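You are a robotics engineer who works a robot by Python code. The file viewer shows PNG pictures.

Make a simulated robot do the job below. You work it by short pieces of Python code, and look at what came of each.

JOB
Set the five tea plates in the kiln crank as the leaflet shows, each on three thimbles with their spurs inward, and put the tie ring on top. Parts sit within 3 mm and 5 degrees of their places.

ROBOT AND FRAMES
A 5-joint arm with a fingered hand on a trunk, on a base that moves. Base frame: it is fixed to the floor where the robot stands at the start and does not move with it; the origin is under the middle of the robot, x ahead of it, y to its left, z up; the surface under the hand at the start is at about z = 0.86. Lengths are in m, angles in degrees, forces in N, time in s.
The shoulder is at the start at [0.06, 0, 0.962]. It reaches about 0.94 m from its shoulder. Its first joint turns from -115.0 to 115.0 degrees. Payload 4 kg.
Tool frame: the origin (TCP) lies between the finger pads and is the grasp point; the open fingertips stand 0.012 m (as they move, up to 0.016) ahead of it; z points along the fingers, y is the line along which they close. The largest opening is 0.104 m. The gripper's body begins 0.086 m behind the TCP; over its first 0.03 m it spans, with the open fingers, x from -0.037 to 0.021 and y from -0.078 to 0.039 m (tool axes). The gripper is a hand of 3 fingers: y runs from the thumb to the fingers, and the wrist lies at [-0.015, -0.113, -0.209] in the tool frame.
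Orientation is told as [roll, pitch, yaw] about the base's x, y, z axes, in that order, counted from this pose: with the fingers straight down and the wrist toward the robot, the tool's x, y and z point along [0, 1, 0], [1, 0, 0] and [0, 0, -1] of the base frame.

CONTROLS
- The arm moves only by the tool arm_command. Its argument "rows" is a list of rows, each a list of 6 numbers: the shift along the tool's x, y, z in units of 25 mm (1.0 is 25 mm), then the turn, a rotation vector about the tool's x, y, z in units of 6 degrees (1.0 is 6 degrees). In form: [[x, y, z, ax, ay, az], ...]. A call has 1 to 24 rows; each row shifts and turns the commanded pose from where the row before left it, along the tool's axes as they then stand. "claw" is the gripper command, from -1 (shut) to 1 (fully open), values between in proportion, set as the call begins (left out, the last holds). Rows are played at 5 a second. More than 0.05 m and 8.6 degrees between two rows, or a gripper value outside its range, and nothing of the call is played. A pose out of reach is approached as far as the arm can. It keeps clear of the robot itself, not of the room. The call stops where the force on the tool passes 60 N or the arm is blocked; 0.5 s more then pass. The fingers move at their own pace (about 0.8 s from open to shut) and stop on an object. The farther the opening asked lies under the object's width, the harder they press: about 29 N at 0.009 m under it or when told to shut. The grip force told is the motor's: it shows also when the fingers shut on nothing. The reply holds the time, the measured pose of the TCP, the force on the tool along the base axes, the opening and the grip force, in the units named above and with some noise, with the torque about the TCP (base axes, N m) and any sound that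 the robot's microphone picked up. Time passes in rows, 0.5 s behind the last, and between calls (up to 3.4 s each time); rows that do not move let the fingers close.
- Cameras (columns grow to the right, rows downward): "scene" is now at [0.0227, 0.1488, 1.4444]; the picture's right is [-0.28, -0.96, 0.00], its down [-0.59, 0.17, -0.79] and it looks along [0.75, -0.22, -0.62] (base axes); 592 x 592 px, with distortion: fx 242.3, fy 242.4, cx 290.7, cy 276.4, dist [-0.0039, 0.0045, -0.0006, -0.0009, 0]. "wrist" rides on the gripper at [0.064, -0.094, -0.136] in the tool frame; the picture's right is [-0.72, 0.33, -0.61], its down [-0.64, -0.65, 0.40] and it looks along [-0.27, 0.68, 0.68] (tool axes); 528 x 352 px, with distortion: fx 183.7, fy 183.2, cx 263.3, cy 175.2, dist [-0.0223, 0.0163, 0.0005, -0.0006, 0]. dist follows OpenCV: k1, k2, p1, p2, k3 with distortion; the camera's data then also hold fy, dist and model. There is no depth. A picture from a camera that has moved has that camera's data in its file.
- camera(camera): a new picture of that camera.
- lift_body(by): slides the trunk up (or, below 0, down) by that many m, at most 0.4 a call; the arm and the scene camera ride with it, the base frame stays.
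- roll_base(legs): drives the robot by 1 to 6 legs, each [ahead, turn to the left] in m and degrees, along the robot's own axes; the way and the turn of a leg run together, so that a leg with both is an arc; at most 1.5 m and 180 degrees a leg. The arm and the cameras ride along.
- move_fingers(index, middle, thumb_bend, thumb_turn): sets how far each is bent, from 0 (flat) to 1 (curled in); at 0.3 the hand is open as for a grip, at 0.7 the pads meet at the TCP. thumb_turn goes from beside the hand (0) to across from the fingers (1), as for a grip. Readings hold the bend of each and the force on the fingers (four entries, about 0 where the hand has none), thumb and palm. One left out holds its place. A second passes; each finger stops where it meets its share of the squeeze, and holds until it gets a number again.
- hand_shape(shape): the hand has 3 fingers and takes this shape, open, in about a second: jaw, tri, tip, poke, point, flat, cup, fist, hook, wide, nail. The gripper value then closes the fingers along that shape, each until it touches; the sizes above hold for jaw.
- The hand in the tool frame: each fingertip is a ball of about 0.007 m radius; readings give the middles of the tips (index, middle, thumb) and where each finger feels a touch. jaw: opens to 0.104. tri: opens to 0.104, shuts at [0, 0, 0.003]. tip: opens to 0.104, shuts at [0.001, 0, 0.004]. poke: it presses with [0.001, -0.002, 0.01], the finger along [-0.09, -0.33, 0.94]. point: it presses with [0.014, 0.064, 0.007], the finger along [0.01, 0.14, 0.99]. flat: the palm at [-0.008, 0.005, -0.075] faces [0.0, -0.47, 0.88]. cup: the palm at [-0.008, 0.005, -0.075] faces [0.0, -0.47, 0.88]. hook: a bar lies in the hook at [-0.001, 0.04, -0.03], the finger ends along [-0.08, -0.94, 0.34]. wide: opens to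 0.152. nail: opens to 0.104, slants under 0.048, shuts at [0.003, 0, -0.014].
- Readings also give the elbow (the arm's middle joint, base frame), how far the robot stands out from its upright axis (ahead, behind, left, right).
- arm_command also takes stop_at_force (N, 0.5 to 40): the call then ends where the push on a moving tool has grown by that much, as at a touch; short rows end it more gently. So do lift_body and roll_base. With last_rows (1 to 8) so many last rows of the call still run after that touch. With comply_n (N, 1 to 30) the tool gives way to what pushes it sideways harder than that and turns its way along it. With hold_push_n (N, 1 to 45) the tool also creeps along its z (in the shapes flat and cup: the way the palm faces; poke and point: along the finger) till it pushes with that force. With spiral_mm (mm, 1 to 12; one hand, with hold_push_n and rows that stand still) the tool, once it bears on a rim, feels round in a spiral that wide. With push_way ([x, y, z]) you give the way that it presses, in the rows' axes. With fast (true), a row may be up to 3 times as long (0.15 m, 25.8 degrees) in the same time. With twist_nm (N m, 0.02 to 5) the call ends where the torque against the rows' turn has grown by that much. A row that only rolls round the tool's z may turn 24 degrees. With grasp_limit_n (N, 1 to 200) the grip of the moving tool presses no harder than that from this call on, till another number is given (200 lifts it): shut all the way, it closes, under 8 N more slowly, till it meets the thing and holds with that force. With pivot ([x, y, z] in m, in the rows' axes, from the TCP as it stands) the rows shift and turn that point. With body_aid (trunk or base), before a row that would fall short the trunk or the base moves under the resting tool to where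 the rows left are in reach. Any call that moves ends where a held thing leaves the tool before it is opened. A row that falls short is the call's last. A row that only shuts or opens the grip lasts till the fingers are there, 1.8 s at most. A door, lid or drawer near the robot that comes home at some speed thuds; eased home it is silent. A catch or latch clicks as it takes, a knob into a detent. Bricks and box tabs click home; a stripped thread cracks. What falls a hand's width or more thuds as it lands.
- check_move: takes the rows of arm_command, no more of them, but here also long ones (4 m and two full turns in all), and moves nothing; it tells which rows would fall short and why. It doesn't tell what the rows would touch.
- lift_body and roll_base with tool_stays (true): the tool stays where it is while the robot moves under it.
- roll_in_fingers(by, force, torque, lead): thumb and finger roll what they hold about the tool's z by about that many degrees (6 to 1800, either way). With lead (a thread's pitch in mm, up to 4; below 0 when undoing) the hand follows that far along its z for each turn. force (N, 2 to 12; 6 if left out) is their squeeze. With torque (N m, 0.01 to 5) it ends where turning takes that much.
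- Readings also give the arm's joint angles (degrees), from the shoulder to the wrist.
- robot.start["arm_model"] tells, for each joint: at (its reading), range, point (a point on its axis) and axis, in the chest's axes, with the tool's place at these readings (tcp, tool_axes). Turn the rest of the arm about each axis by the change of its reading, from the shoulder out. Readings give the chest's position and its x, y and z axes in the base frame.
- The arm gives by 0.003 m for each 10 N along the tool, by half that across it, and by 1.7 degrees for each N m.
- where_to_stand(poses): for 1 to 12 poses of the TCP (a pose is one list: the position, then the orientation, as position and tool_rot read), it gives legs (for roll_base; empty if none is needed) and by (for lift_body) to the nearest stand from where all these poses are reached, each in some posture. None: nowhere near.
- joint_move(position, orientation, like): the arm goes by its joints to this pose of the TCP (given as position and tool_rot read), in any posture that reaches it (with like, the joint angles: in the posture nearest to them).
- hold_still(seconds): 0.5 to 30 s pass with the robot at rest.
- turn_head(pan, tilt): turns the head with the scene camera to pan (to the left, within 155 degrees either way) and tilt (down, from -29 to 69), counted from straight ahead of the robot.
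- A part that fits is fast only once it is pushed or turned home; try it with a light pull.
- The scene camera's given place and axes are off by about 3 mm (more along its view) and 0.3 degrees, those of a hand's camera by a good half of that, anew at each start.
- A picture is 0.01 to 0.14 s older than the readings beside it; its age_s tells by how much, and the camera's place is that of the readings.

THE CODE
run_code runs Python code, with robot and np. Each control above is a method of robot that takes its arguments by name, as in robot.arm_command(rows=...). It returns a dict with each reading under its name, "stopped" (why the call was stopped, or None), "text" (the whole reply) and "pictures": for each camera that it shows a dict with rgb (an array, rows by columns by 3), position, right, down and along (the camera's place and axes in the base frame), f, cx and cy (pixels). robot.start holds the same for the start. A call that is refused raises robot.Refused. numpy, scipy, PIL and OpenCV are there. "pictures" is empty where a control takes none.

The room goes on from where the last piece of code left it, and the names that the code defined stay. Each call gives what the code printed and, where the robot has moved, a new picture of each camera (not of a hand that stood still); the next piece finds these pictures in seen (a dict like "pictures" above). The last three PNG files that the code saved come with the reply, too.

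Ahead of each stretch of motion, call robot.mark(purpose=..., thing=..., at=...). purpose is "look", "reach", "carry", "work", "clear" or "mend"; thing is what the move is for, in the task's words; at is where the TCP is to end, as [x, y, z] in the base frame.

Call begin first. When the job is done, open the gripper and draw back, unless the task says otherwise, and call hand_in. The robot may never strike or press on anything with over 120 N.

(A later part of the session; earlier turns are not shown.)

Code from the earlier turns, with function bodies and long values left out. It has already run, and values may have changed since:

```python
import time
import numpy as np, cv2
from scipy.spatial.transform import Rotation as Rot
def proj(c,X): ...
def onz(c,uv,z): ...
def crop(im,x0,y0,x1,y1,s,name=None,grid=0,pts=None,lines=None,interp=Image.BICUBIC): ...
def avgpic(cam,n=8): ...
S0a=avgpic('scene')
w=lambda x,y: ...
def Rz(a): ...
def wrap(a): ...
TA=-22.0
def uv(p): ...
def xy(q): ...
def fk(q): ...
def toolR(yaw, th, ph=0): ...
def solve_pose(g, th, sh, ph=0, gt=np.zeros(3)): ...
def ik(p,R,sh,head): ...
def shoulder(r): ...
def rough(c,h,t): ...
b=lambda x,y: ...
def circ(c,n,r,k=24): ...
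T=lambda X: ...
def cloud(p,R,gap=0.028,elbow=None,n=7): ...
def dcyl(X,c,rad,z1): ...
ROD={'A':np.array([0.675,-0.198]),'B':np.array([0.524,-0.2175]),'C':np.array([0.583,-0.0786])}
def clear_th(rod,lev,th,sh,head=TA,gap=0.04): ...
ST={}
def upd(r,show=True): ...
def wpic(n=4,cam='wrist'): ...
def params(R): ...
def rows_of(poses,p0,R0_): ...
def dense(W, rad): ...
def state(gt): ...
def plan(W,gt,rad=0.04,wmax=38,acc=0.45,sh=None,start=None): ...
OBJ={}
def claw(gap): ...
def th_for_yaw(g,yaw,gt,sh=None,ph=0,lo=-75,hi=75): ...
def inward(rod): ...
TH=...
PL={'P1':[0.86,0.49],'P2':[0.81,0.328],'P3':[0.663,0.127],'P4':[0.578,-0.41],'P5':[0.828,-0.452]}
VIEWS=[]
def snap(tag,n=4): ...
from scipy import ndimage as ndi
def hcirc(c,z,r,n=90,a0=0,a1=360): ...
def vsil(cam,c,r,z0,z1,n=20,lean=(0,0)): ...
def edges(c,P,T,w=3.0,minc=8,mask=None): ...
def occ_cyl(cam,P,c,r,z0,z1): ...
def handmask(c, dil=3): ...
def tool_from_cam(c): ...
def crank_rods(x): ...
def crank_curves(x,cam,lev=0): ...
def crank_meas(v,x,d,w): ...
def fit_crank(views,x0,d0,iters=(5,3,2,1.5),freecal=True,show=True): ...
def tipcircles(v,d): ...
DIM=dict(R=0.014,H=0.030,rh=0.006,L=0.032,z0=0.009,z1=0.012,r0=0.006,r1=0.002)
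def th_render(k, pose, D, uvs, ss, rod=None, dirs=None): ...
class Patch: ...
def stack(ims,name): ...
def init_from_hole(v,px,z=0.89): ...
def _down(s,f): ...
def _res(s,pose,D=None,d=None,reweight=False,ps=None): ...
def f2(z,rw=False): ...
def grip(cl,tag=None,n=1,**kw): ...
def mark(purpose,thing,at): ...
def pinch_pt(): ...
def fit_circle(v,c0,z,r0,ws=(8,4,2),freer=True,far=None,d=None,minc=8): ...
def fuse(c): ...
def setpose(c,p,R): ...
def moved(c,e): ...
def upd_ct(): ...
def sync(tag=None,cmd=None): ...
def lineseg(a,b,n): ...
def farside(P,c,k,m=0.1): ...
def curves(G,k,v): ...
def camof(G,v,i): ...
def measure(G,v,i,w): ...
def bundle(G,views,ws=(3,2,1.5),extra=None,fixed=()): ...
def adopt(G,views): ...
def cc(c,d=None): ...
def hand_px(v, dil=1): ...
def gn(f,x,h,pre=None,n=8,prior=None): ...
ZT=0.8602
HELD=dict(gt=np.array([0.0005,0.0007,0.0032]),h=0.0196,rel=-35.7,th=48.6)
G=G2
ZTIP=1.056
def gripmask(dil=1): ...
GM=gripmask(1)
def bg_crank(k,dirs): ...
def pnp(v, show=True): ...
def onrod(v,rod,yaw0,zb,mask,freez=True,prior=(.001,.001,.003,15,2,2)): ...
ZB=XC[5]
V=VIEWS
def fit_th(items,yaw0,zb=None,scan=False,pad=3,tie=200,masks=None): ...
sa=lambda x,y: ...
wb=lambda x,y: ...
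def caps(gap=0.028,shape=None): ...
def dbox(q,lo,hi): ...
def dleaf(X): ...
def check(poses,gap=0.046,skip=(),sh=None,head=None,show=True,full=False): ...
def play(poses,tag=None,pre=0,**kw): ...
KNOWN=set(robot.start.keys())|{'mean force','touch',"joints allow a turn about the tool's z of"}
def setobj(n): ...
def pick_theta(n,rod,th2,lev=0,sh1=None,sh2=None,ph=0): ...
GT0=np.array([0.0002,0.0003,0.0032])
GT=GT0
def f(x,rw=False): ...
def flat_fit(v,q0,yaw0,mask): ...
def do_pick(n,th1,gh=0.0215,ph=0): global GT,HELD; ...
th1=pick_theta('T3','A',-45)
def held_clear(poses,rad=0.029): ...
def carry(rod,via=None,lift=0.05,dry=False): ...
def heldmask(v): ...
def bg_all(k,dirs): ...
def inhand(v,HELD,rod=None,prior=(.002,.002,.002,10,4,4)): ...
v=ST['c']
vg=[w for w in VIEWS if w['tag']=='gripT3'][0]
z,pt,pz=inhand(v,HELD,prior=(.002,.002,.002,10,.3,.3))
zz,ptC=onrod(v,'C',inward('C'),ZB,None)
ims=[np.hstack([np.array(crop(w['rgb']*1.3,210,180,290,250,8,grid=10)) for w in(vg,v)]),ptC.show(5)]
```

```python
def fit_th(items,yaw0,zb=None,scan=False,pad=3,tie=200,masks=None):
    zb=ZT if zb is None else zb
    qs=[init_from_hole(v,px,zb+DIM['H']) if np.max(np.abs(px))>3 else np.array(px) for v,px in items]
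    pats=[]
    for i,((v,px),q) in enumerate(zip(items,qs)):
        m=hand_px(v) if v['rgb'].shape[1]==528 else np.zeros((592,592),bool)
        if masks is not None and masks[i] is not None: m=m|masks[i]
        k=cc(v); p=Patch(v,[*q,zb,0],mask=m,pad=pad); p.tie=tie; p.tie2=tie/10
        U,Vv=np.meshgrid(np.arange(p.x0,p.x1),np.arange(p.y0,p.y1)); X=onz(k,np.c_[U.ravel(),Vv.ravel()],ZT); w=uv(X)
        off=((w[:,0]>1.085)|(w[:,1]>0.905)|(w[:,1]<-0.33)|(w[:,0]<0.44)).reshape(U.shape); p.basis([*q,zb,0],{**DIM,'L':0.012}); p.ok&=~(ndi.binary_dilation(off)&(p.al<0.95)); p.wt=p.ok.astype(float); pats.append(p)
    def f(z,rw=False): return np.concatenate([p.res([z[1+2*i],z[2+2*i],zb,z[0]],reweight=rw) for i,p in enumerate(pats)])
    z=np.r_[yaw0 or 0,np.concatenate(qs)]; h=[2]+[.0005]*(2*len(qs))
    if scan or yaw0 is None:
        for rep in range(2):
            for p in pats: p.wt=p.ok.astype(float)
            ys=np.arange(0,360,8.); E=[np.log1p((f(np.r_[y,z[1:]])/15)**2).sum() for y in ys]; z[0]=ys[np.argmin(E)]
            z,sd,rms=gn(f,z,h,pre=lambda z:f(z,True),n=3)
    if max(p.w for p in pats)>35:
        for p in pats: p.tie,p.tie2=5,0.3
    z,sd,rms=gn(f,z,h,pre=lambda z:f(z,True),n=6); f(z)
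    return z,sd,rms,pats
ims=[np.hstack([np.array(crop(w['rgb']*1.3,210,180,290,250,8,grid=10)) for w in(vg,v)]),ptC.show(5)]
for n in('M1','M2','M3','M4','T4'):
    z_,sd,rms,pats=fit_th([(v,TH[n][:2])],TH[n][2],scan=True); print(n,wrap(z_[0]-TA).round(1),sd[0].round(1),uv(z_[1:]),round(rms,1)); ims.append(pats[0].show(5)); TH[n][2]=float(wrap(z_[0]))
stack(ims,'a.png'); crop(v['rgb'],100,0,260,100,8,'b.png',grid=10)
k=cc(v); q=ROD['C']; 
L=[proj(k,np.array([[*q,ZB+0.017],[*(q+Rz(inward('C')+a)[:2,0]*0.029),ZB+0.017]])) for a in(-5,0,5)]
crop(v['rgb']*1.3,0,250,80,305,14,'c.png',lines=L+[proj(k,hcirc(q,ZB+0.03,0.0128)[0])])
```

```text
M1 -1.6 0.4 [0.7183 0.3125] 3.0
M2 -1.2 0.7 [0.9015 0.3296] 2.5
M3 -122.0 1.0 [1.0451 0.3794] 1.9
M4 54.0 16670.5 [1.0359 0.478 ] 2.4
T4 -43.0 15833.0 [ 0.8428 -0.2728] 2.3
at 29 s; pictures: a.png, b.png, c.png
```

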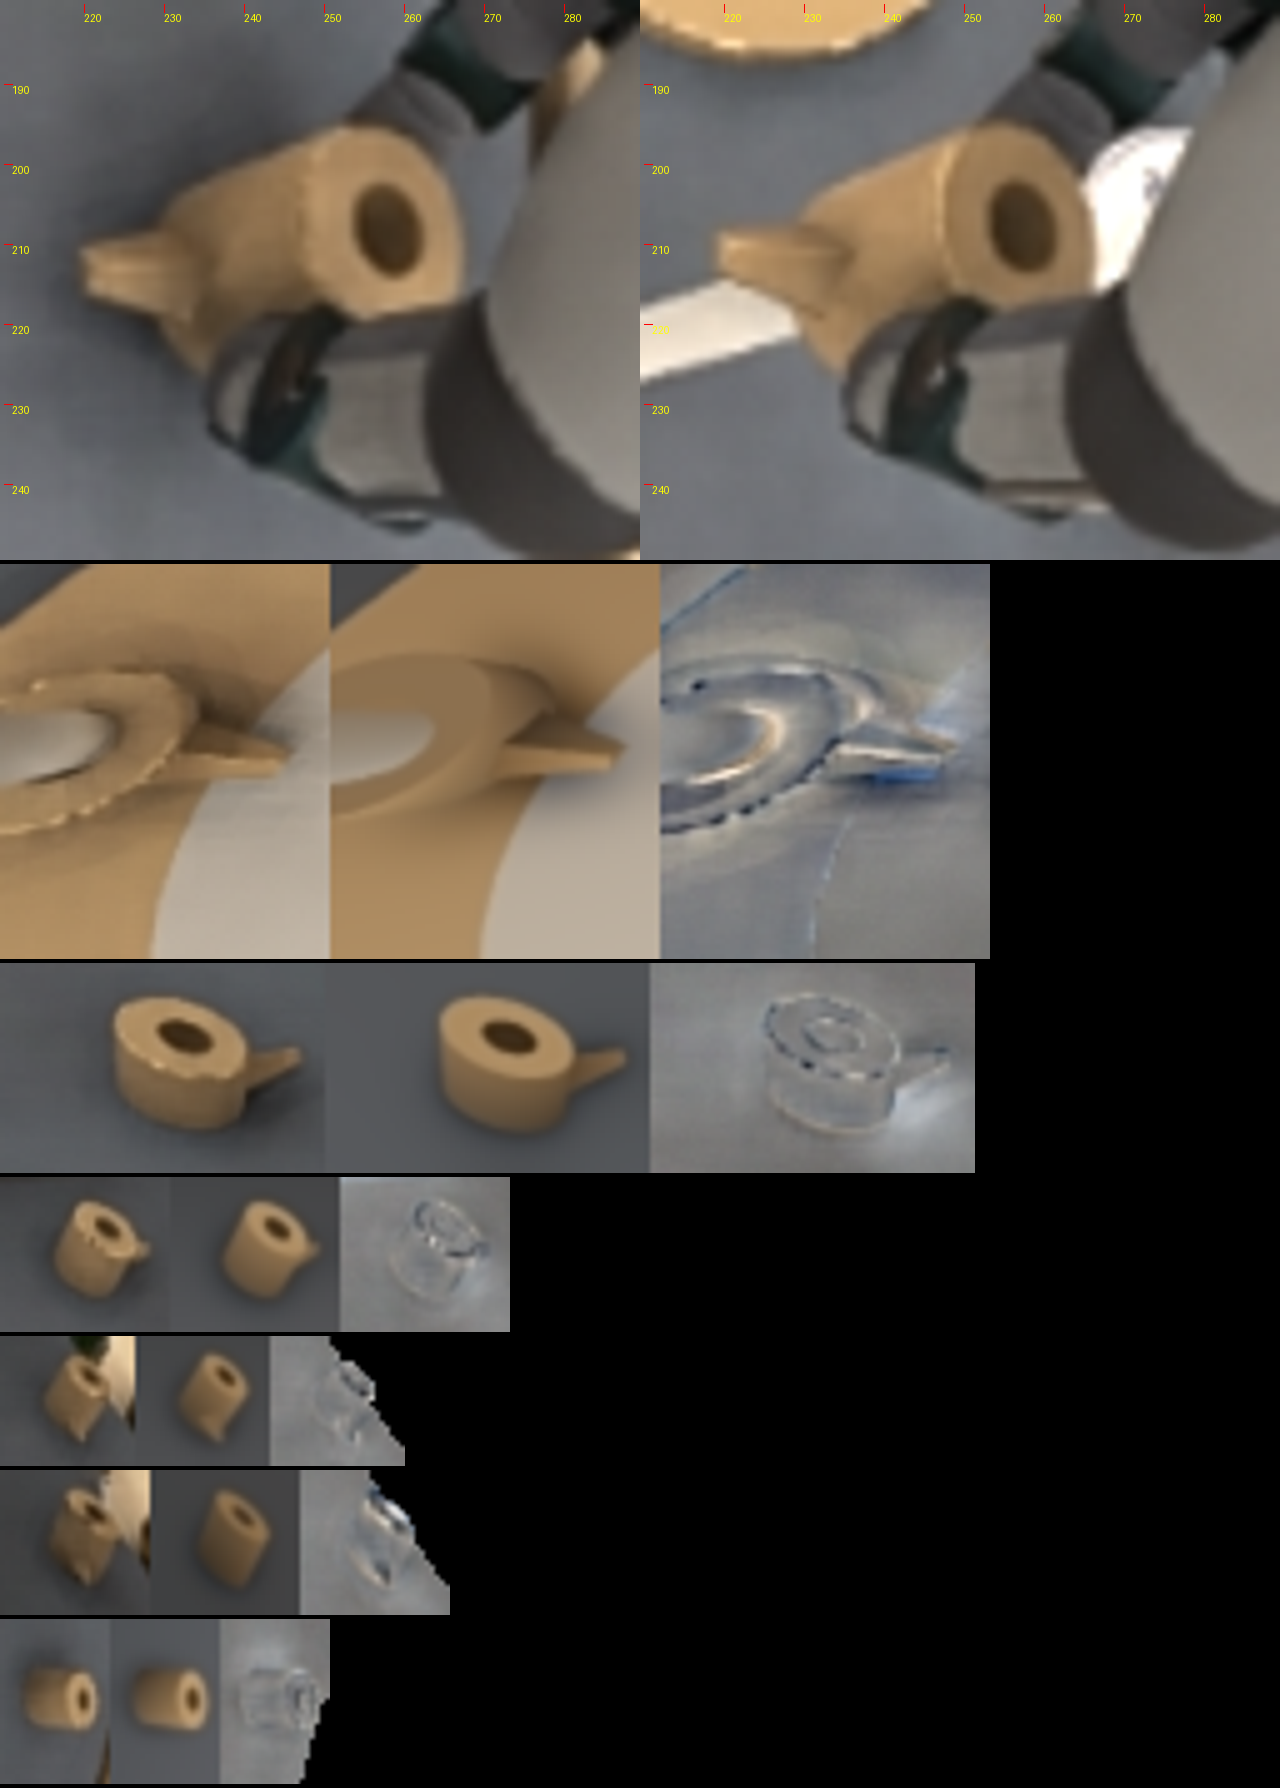

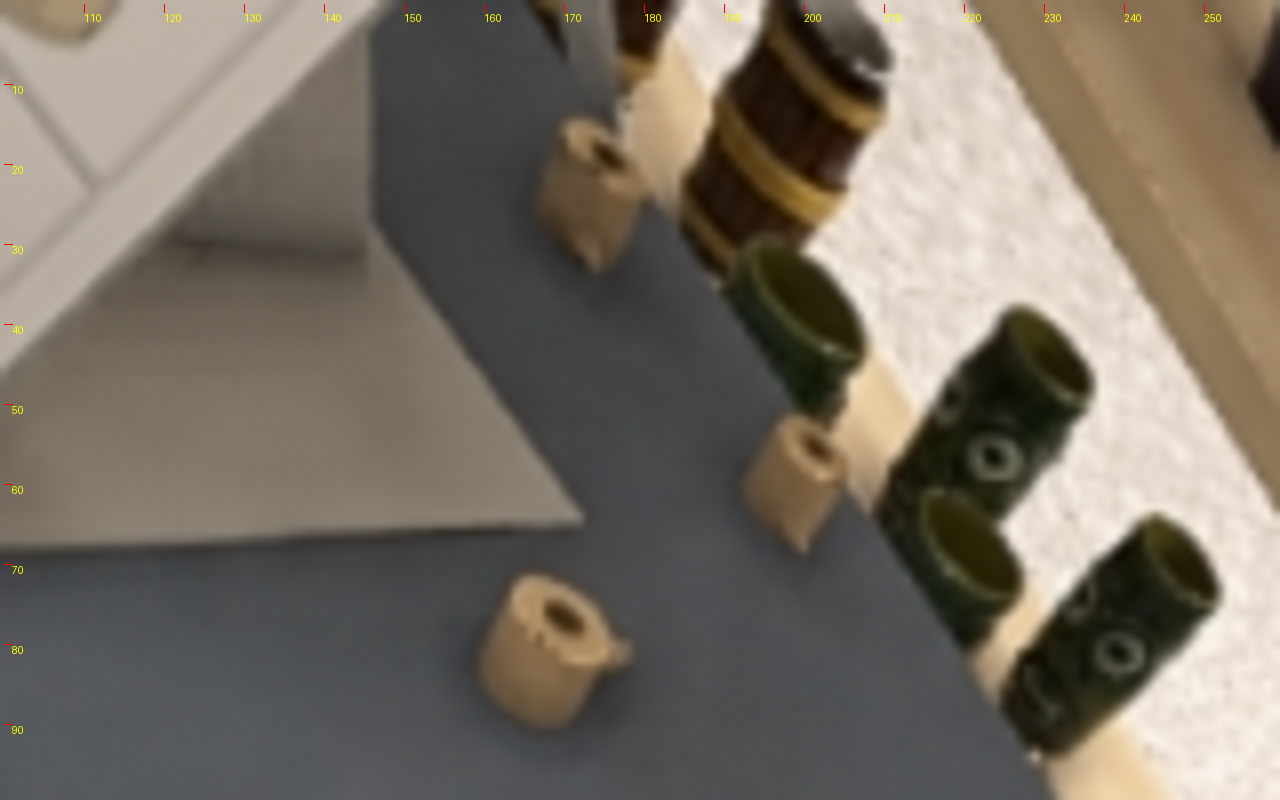

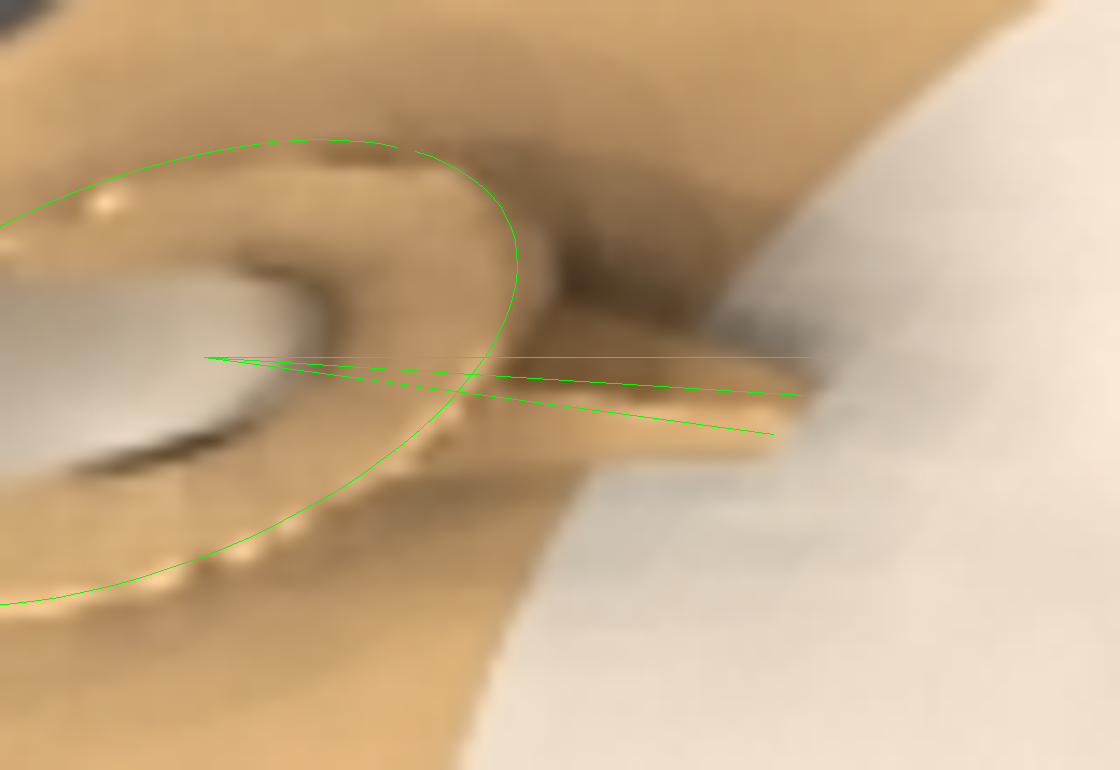

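```python
TH['M4'][2]=-128+TA; TH['T4'][2]=-30+TA
def set_held(z,v):
    global GT
    p,R=tool_from_cam(v); g=p+R@GT0; dz=g[2]-z[2]
    GT=HELD['gt']=R.T@(np.r_[z[:2],g[2]]-p); HELD['h']+=dz; HELD['rel']=float(wrap(z[3]-params(R)[0])); print('held',GT,round(HELD['h'],4),round(HELD['rel'],1))
def thread(rod,th2,zend=None,fz=3.5):
    q=ROD[rod]; th,ph=HELD['th'],HELD['ph']; s=state(GT); top=DIM['H']-HELD['h']
    z1=ZTIP-top-0.005; z2=z1-0.008 if zend is None else zend
    poses=plan([[q[0],q[1],ZTIP+HELD['h']+0.003,th,ph,0.03],[q[0],q[1],z1,th,ph,0.025],[q[0],q[1],z2,th2,ph,0.025]],GT,rad=[0.003,0.006,0],wmax=25)
    c_=check(poses,0.026,skip=['rod'+rod]); assert c_[0]>0.002 and c_[1]>0.5
    r=play(poses+[poses[-1]]*2,'piv'+rod,stop_at_force=fz); v=ST['c']; v['use']=[n for n in('ring','P5','P4') if n in OBJ]; v['mask']=handmask(v,4)|heldmask(v); M=pnp(v)
    s=state(GT); print('state-rod',((s[:2]-q)*1000).round(1),s[2:],'tq',r['ft_torque'],'ff',r['finger forces'])
    z,pt,pz=inhand(v,HELD,rod=[q[0],q[1],0.0049,ZTIP],prior=(.001,.001,.002,10,1,1)); print('yaw err',round(float(wrap(z[3]-inward(rod))),1),'off',((z[:2]-q)*1000).round(1))
    stack([pt.show(),np.array(crop(v['rgb'],0,0,400,352,2,pts=np.vstack([e[ok] for e,n,ok in M])))],'a.png'); return z
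def th_end(rod,rel=None):
    return th_for_yaw(np.r_[ROD[rod],0.9],inward(rod)-(HELD['rel'] if rel is None else rel),GT,ph=HELD['ph'])
set_held(z,v); HELD['rel']=126.5; print(th_end('A'))
for t_ in(-50,-55,-60): check([solve_pose(np.r_[ROD['A'],ZB+0.022+dz],t_,ST['sh'],0,GT)[:2] for dz in(0,0.02,0.05,0.08,0.12)],0.048,skip=['rodA'])
z=thread('A',-50)
```

```text
held [ 0.0005 -0.0004  0.0032] 0.0225 126.8
-53.99374422499904
5 rows; joint margins [ 96.  32.  38. 104. 109.] | clear: rodA 12(mid@0) crank 14(ttip@0) rodC 22(flange@0) rodB 36(wrist@0) table 36(ttip@0)
5 rows; joint margins [ 96.  31.  35.  98. 105.] | clear: crank 14(ttip@0) rodA 14(mid@0) rodC 20(flange@0) table 36(ttip@0) rodB 41(wrist@0)
5 rows; joint margins [ 96.  30.  33.  91. 101.] | clear: crank 14(ftip@0) rodA 17(mid@0) rodC 20(flange@0) table 36(ftip@0) sC 41(palm@0)
21 rows; joint margins [ 93.  31.  48.  62. 109.] | clear: rodA 15(mid@18) rodC 55(palm@20) rodB 84(flange@20) crank 146(ttip@20) sC 161(cam@20)
t 34.1 F [-0.3, 0.42, -0.22] gap 0.0159 4.2  
  err mm [ 1.1  0.3 -1.1] deg [ 0.51  0.34 -0.19]
pnp [-0.3  0.1 -0.7  0.4 -0.5  1.5] [(368, 0.28)]
state-rod [0.8 0.4] [  1.0339 -49.383   -0.2801] tq [0.01, 0.01, 0.02] ff [5.6, 0.0, 0.0, 0.1, 5.7, 0.1]
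in tool [-0.0003 -0.0004  0.0021] rel 124.6 +- 0.8 yaw 154.0 tilt [-2.6 -0.8] rms 5.35
yaw err -3.8 off [0.5 0.6]
at 34 s; pictures: scene, wrist, a.png
```

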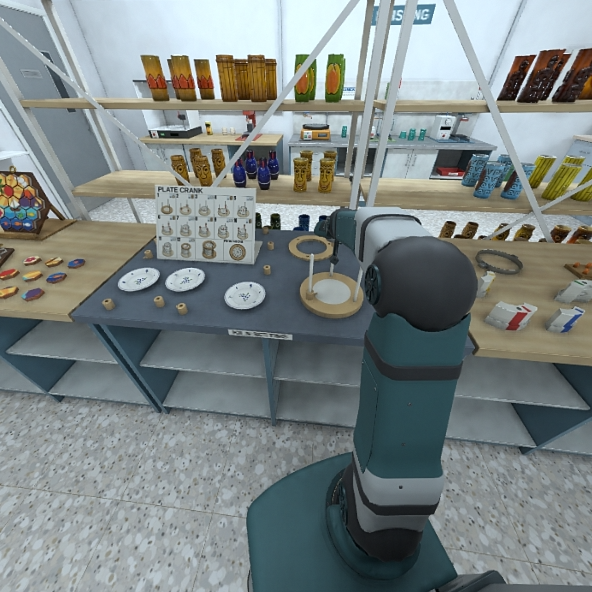

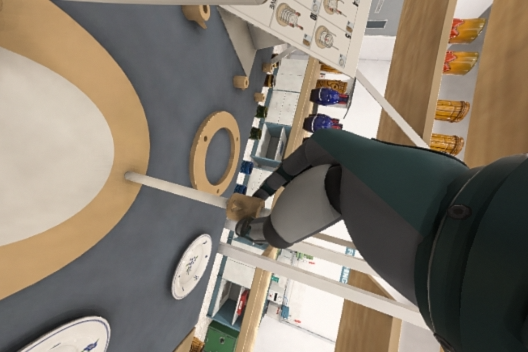

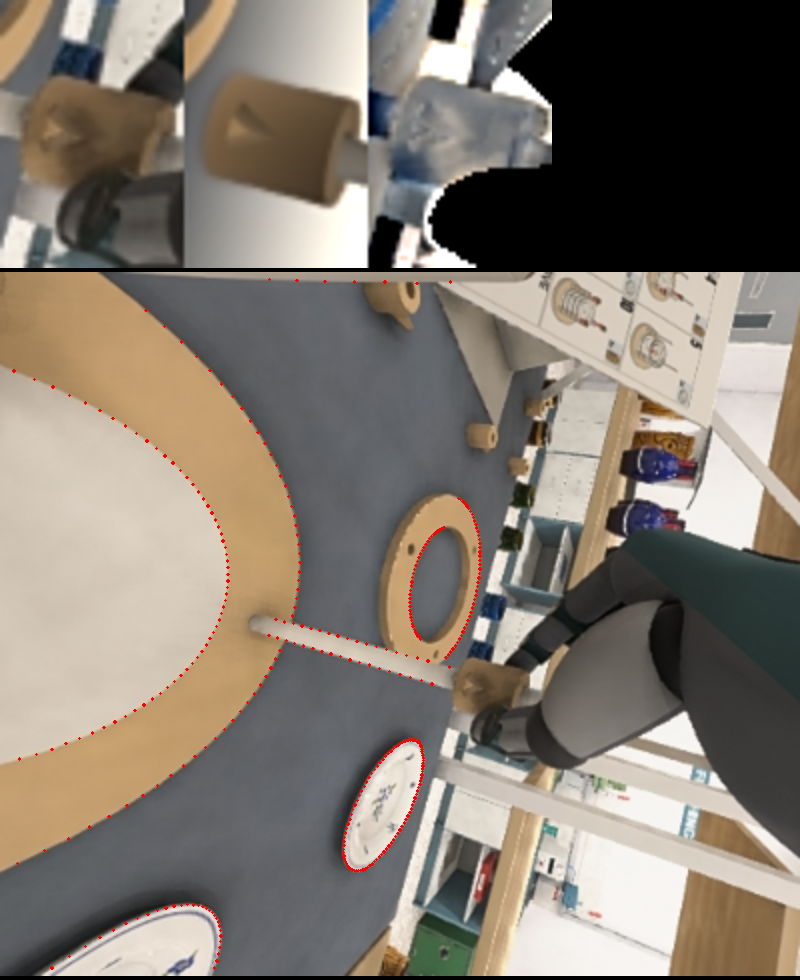

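```python
def overlay(v,q,zb,yaw,sc=14,half=26,gain=1.3,marks=(-5,5)):
    k=cc(v); L=[proj(k,hcirc(q,zb+dz,DIM['R'],40,0,369)[0]) for dz in(0,DIM['H'])]
    f=lambda P,a=0:proj(k,np.array(P)@Rz(yaw+a).T+np.r_[q[:2],zb])
    D=DIM; L.append(f([[D['L'],D['w1'],D['z1']],[D['L'],-D['w1'],D['z1']],[D['L'],0,D['t1']],[D['L'],D['w1'],D['z1']]])); L.append(f([[D['L'],0,D['t1']],[D['R'],0,D['t0']]]))
    pts=[f([[D['L'],0,D['t1']]],a)[0] for a in marks]; c=f([[0.008,0,0.015]])[0].round().astype(int)
    im=np.clip(v['rgb']*gain,0,255); box=(c[0]-half,c[1]-half,c[0]+half,c[1]+half)
    return np.hstack([np.array(crop(im,*box,sc,grid=10)),np.array(crop(im,*box,sc,pts=pts,lines=L))])
v=ST['c']; stack([overlay(v,z[:2],z[2]-HELD['h'],inward('A'),gain=1.6)],'a.png'); print(z,ROD['A'])
```

```text
[  0.6724  -0.2001   1.0352 153.9528  -2.6168  -0.8251] [ 0.6719 -0.2008]
at 34 s; pictures: a.png
```

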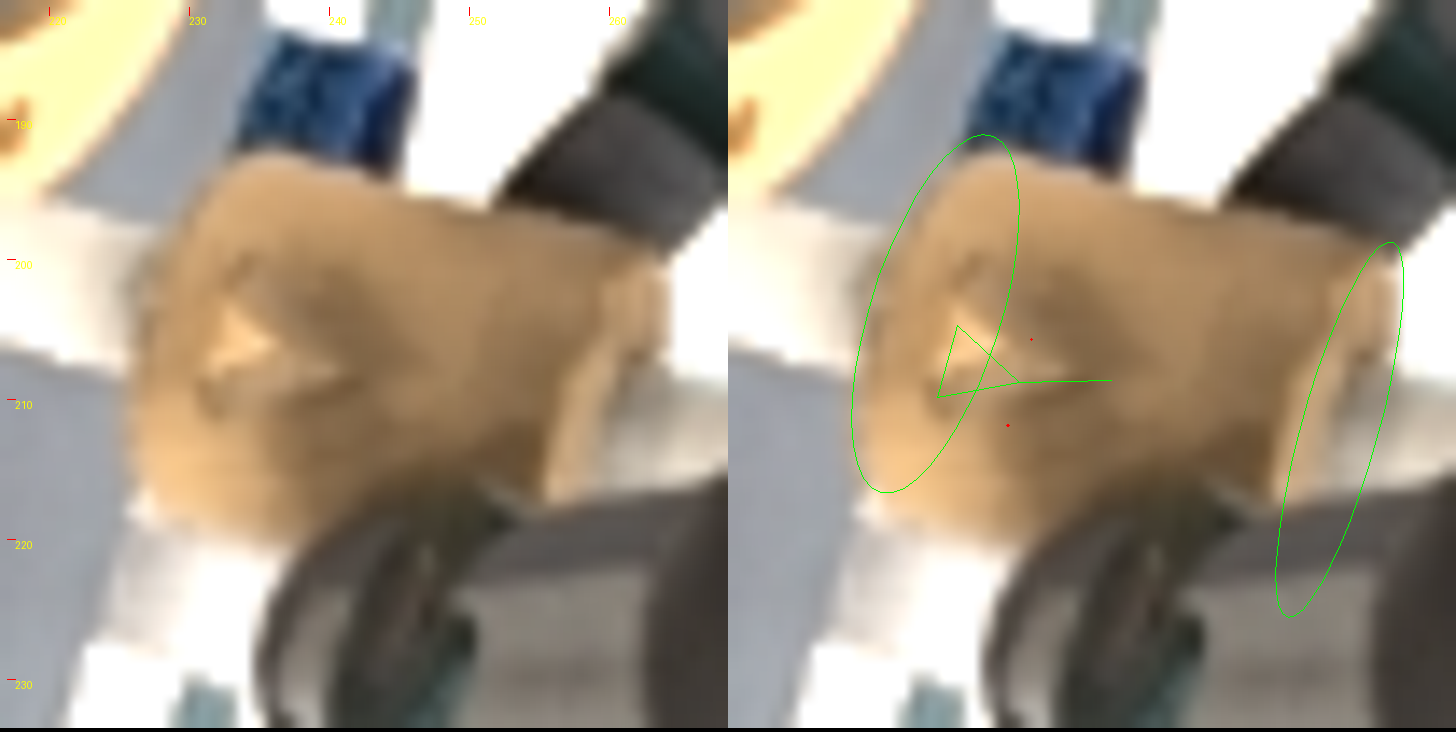

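```python
def lower(rod,th2,ph=None):
    q=ROD[rod]; ph=HELD['ph'] if ph is None else ph; s=state(GT); zs=ZB+0.03*ST.get('lev',0)+HELD['h']; zl=zs+0.007
    if s[2]>zl+0.004:
        W=[[q[0],q[1],max(zl+0.002,s[2]-0.04),th2,ph,0.06],[q[0],q[1],zl,th2,ph,0.09]] if s[2]>zl+0.02 else [[q[0],q[1],zl,th2,ph,0.04]]
        poses=plan(W,GT,rad=0.01,wmax=22); c_=check(poses,0.026,skip=['rod'+rod,'s'+rod]); assert c_[0]>0.002
        r=play(poses)
    poses=plan([[q[0],q[1],zs-0.005,th2,ph,0.015]],GT); r=play(poses,'seat'+rod,stop_at_force=2)
    v=ST['c']; v['use']=[n for n in('ring','P5','P4') if n in OBJ]; v['mask']=handmask(v,4)|heldmask(v); M=pnp(v); s=state(GT)
    print('seat: state-rod',((s[:2]-q)*1000).round(1),'z-zs mm',round((s[2]-zs)*1000,1),s[3:],'yaw err by rel',round(float(wrap(params(ST['R'])[0]+HELD['rel']-inward(rod))),1))
    zb=ZB+0.03*ST.get('lev',0); z,pt=onrod(v,rod,inward(rod),zb,GM,prior=(.0006,.0006,.0005,8,.5,.5))
    stack([pt.show(),overlay(v,z[:2],z[2],inward(rod))],'a.png'); return z
HELD['rel']=124.4; HELD['h']=0.0235; HELD['ph']=0; print(th_end('A'))
z=lower('A',-59.5)
```

```text
-59.52468882806392
9 rows; joint margins [ 96.  31.  34.  93. 102.] | clear: rodA 13(mid@0) rodC 20(flange@5) crank 22(ttip@8) table 44(ttip@8) rodB 45(wrist@6)
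t 36.3 F [0.3, 1.5, 0.3] gap 0.0159 4.1  
  err mm [ 1.4 -0.4  1.3] deg [-0.11 -0.47  0.01]
t 37.5 F [0.5, 1.8, -0.6] gap 0.0164 4.3 STOP stopped in row 4: the force on the tool changed by as much as was asked; the commanded pose now lies on the row's line, as far along as the tool got {'stopped in row 4': "the force on the tool changed by as much as was asked; the commanded pose now lies on the row's line, as far along as the tool got"}
  err mm [ 0.2 -0.7 10.7] deg [-0.07 -0.42 -0.01]
pnp [ 0.  -0.2 -1.6  1.8  2.3  0.6] [(288, 0.6)]
seat: state-rod [ 0.2 -0.8] z-zs mm 4.0 [-59.633   -0.2599] yaw err by rel 0.0
A off mm [-0.1  1.4] zb 0.8812 yaw err 7.0 +- 1.2 tilt [ 0.2 -1.1] rms 4.87
at 38 s; pictures: scene, wrist, a.png
```

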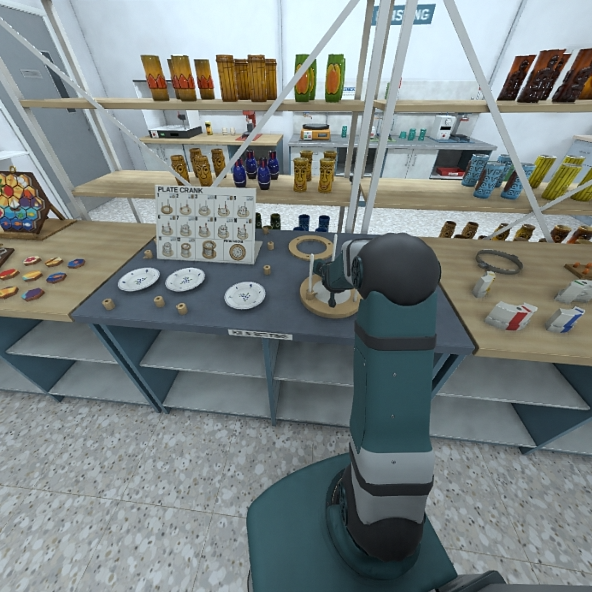

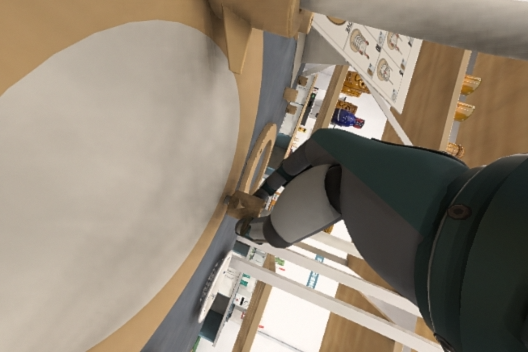

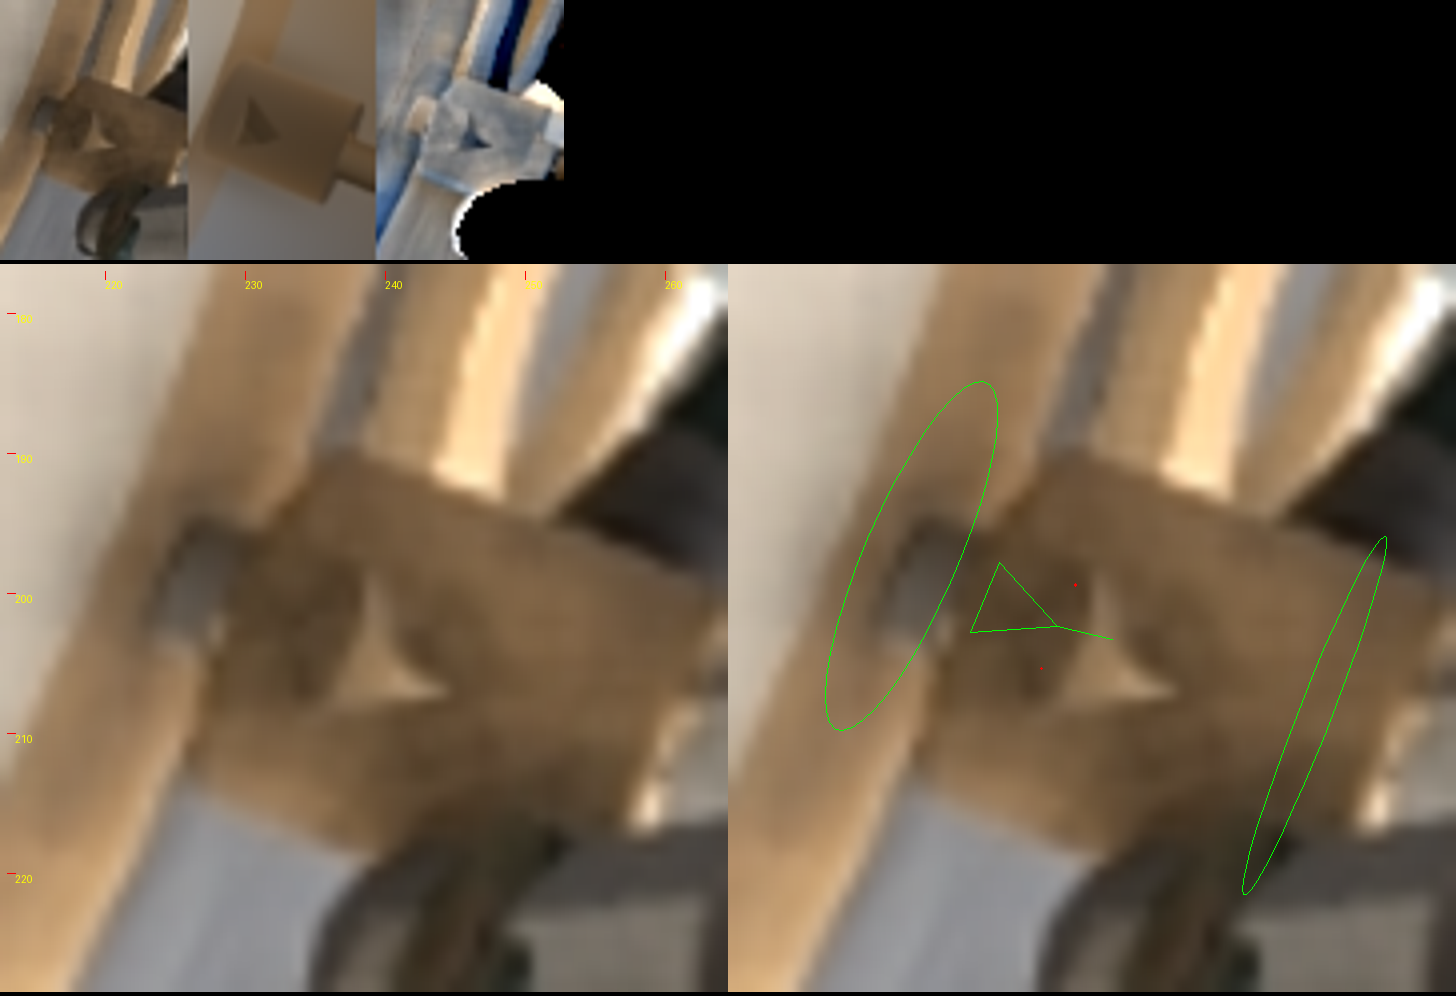

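```python
KNOWN|={'stopped in row %d'%i for i in range(30)}
def seat(rod,th2,ph=0,fz=3):
    q=ROD[rod]; zb=ZB+0.03*ST.get('lev',0); zs=zb+HELD['h']
    poses=plan([[q[0],q[1],zs-0.005,th2,ph,0.015]],GT); r=play(poses,'seat'+rod,stop_at_force=fz)
    v=ST['c']; v['use']=[n for n in('ring','P5','P4') if n in OBJ]; v['mask']=handmask(v,4)|heldmask(v); M=pnp(v); s=state(GT)
    print('seat: state-rod',((s[:2]-q)*1000).round(1),'z-zs mm',round((s[2]-zs)*1000,1),s[3:],'yaw err by rel',round(float(wrap(params(ST['R'])[0]+HELD['rel']-inward(rod))),1))
    z,pt=onrod(v,rod,inward(rod),zb,GM,prior=(.0006,.0006,.001,8,.5,.5))
    stack([pt.show(),overlay(v,q,zb,inward(rod))],'a.png'); return z
z=seat('A',-59.5)
```

```text
t 39.1 F [1.2, 3.0, 0.3] gap 0.0164 4.2 STOP stopped in row 4: the force on the tool changed by as much as was asked; the commanded pose now lies on the row's line, as far along as the tool got 
  err mm [ 0.8 -0.9  3.4] deg [-0.4   0.06  0.19]
pnp [-0.5 -0.3 -1.5  1.9  2.1 -0. ] [(251, 0.54)]
seat: state-rod [ 0.4 -1.1] z-zs mm -3.1 [-59.6454   0.3147] yaw err by rel 0.2
A off mm [0.2 0.5] zb 0.8798 yaw err 4.9 +- 1.1 tilt [-0.2  0.6] rms 4.34
at 39 s; pictures: scene, wrist, a.png
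```

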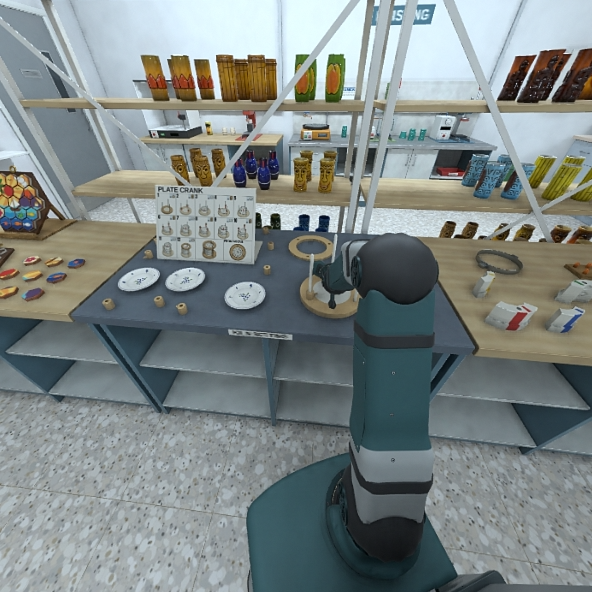

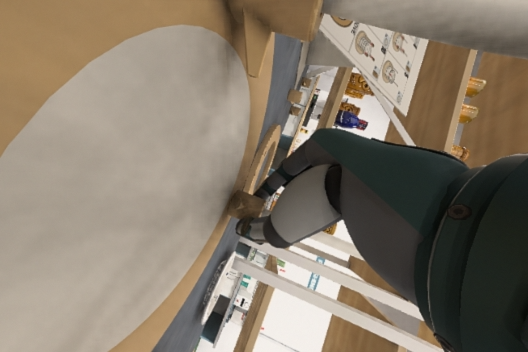

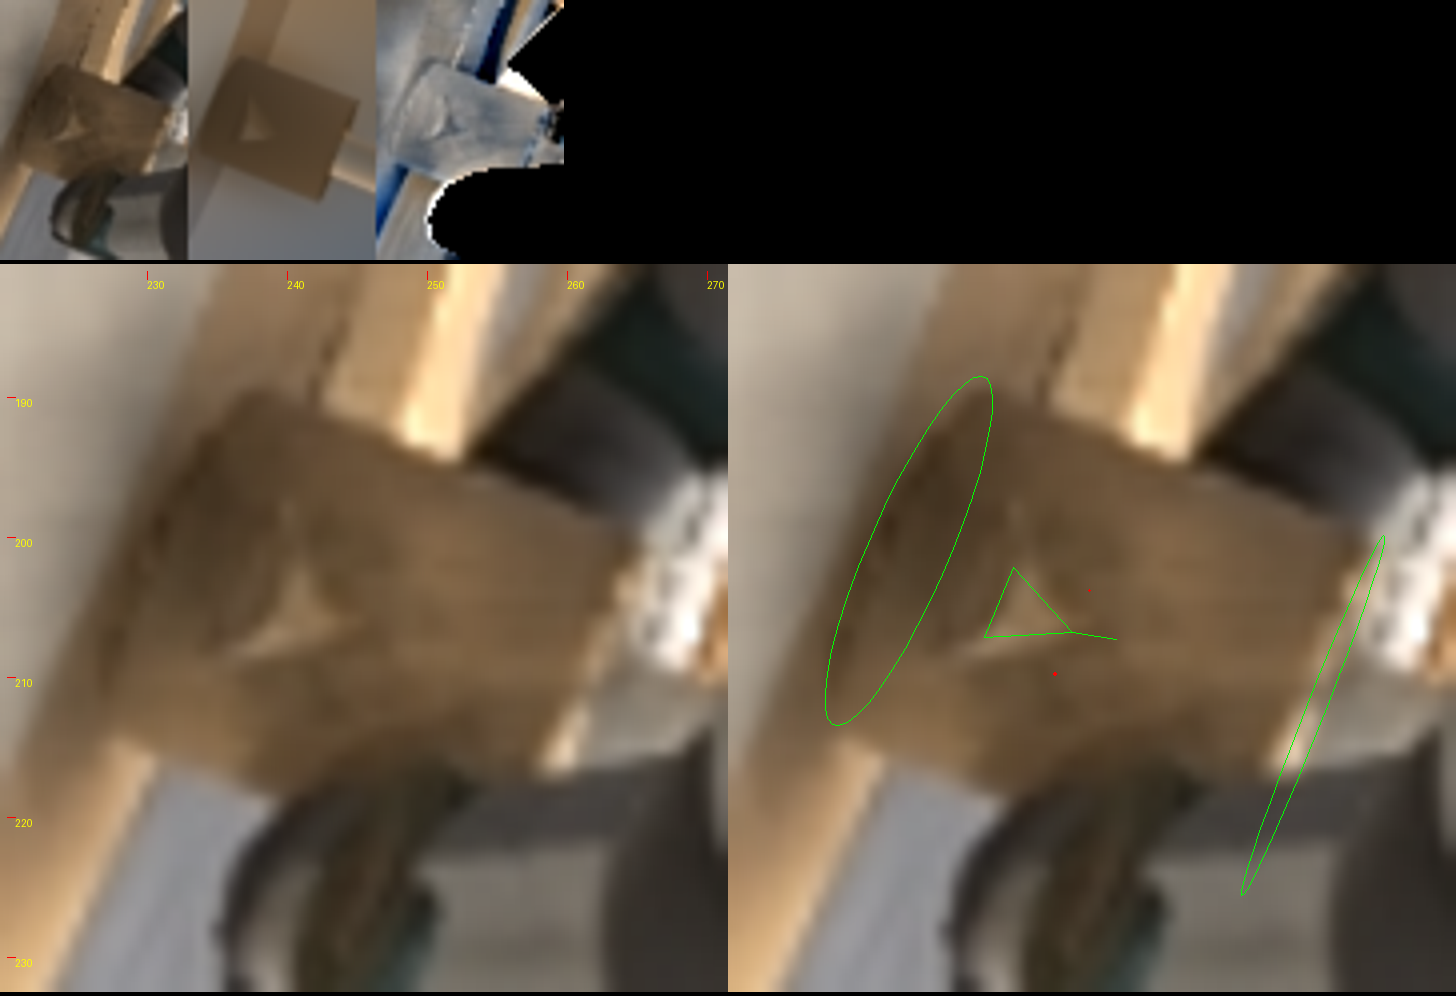

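```python
t0=time.time()
tags=[w['tag'] for w in VIEWS]; print(tags)
sel=[0,1,2,4,5,6,7,9,tags.index('overA'),tags.index('pivA'),len(VIEWS)-1]
for i in sel: VIEWS[i].setdefault('use',[])
VIEWS[9]['use']=['P4','front']
BV=[VIEWS[i] for i in sel]+[S0a]
g={k:G[k].copy() for k in G if k[0]!='e'}
for w in BV[6:-1]:
    if w['tag']!='hovT3':
        k=cc(w); m=np.zeros((352,528),np.uint8); P_=np.vstack([hcirc(ROD['C'],ZB+dz,0.016,16)[0] for dz in(0,0.03)]+[np.r_[ROD['C'],ZB]+Rz(inward('C'))@[0.032,e,dz] for e in(-.005,.005) for dz in(0,0.019)])
        if (((P_-k['position'])@k['along'])>0.02).all(): cv2.fillConvexPoly(m,cv2.convexHull(proj(k,P_).clip(-2000,2000).round().astype(np.int32)),1); w['mask']=w['mask']|(m>0)
g,sd,M,st=bundle(g,BV,(3,2,1.5)); print(st,time.time()-t0)
for k in g: print(k,g[k] if k[0] not in 'eds' else g[k]*1000,(sd[k]*1000).round(1))
G3=g
```

```text
['start', 'hovT1', 'atT1', 'gripT1', 'overC0', 'onC0', 'pivC0', 'seatC0', 'relC0', 'hovT3', 'atT3', 'gripT3', 'overA', 'pivA', 'seatA', 'seatA']
[(645, 0.2), (402, 0.31), (378, 0.35), (238, 0.22), (252, 0.14), (260, 0.19), (235, 0.38), (112, 0.41), (364, 0.2), (367, 0.27), (234, 0.48), (726, 0.19)] 28.85921287536621
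d [ 1.1082  2.753   0.8246 -1.2695  0.4795 -2.2838] [0.3 0.2 0.6 0.5 0.5 0.5]
s [ 1.2881 -1.4403  1.7377 -1.7354  2.5115  1.0228] [1.1 1.1 1.3 1.1 1.3 0.8]
crank [  0.5919  -0.1677 -22.3026   0.0866   0.005    0.8819   0.066    0.1093] [ 0.5  0.3 41.9  0.1  0.   0.5  0.1  0.1]
plate [0.0704 0.8753] [0.1 0.6]
P4 [ 0.576  -0.4112] [0.5 0.5]
P5 [ 0.8247 -0.4528] [0.8 0.6]
ring [ 0.9101 -0.2108  0.8716  0.1033  0.0695] [0.9 0.4 0.6 0.2 0.2]
table [0.859  0.4332 0.0029 1.0915] [0.6 0.6 0.8 1.3]
T1 [ 0.4683 -0.3063] [0.5 0.4]
thim [0.8905 0.0122 0.0052] [0.6 0.1 0.1]
e0 [ 0.0121 -0.3543  0.6252 -0.0222  0.2393  0.3859] [0.2 0.2 0.2 0.5 0.5 0.5]
e1 [ 0.0413  0.2337  0.2199  0.0042 -0.1172  1.6064] [0.2 0.3 0.2 0.6 0.5 0.6]
e2 [-0.3959 -0.1235  0.3354  0.2351  0.2134  0.1869] [0.2 0.3 0.3 0.6 0.5 0.6]
e3 [ 0.7492 -0.062  -0.3466 -0.384   0.0955 -0.85  ] [0.2 0.3 0.4 0.8 0.7 0.7]
e4 [ 0.6527  0.7138 -0.2857  0.0971  0.2612 -0.1395] [0.2 0.3 0.3 0.7 0.7 0.7]
e5 [-0.2027 -0.1492 -0.4002 -0.2764 -1.0919 -0.5608] [0.2 0.3 0.3 0.7 0.6 0.7]
e6 [-0.2229 -0.412  -0.1729  0.4319  1.1114 -0.4088] [0.2 0.2 0.3 0.6 0.7 0.6]
e7 [-0.4051 -0.0372  0.6409  0.9541 -0.1589  0.4752] [0.3 0.3 0.3 1.  0.9 1. ]
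e8 [-0.2771  0.113  -0.108  -0.2583  0.2386  0.1673] [0.3 0.3 0.3 0.8 0.7 0.6]
e9 [ 0.1621  0.1933  0.0041 -0.1311 -1.0815  0.9566] [0.2 0.3 0.3 0.6 0.7 0.6]
e10 [-0.1495 -0.0693 -0.5261  0.6127  0.1254 -0.4884] [0.2 0.3 0.4 0.6 0.7 0.8]
at 39 s; pictures: none, as the robot has not moved
```

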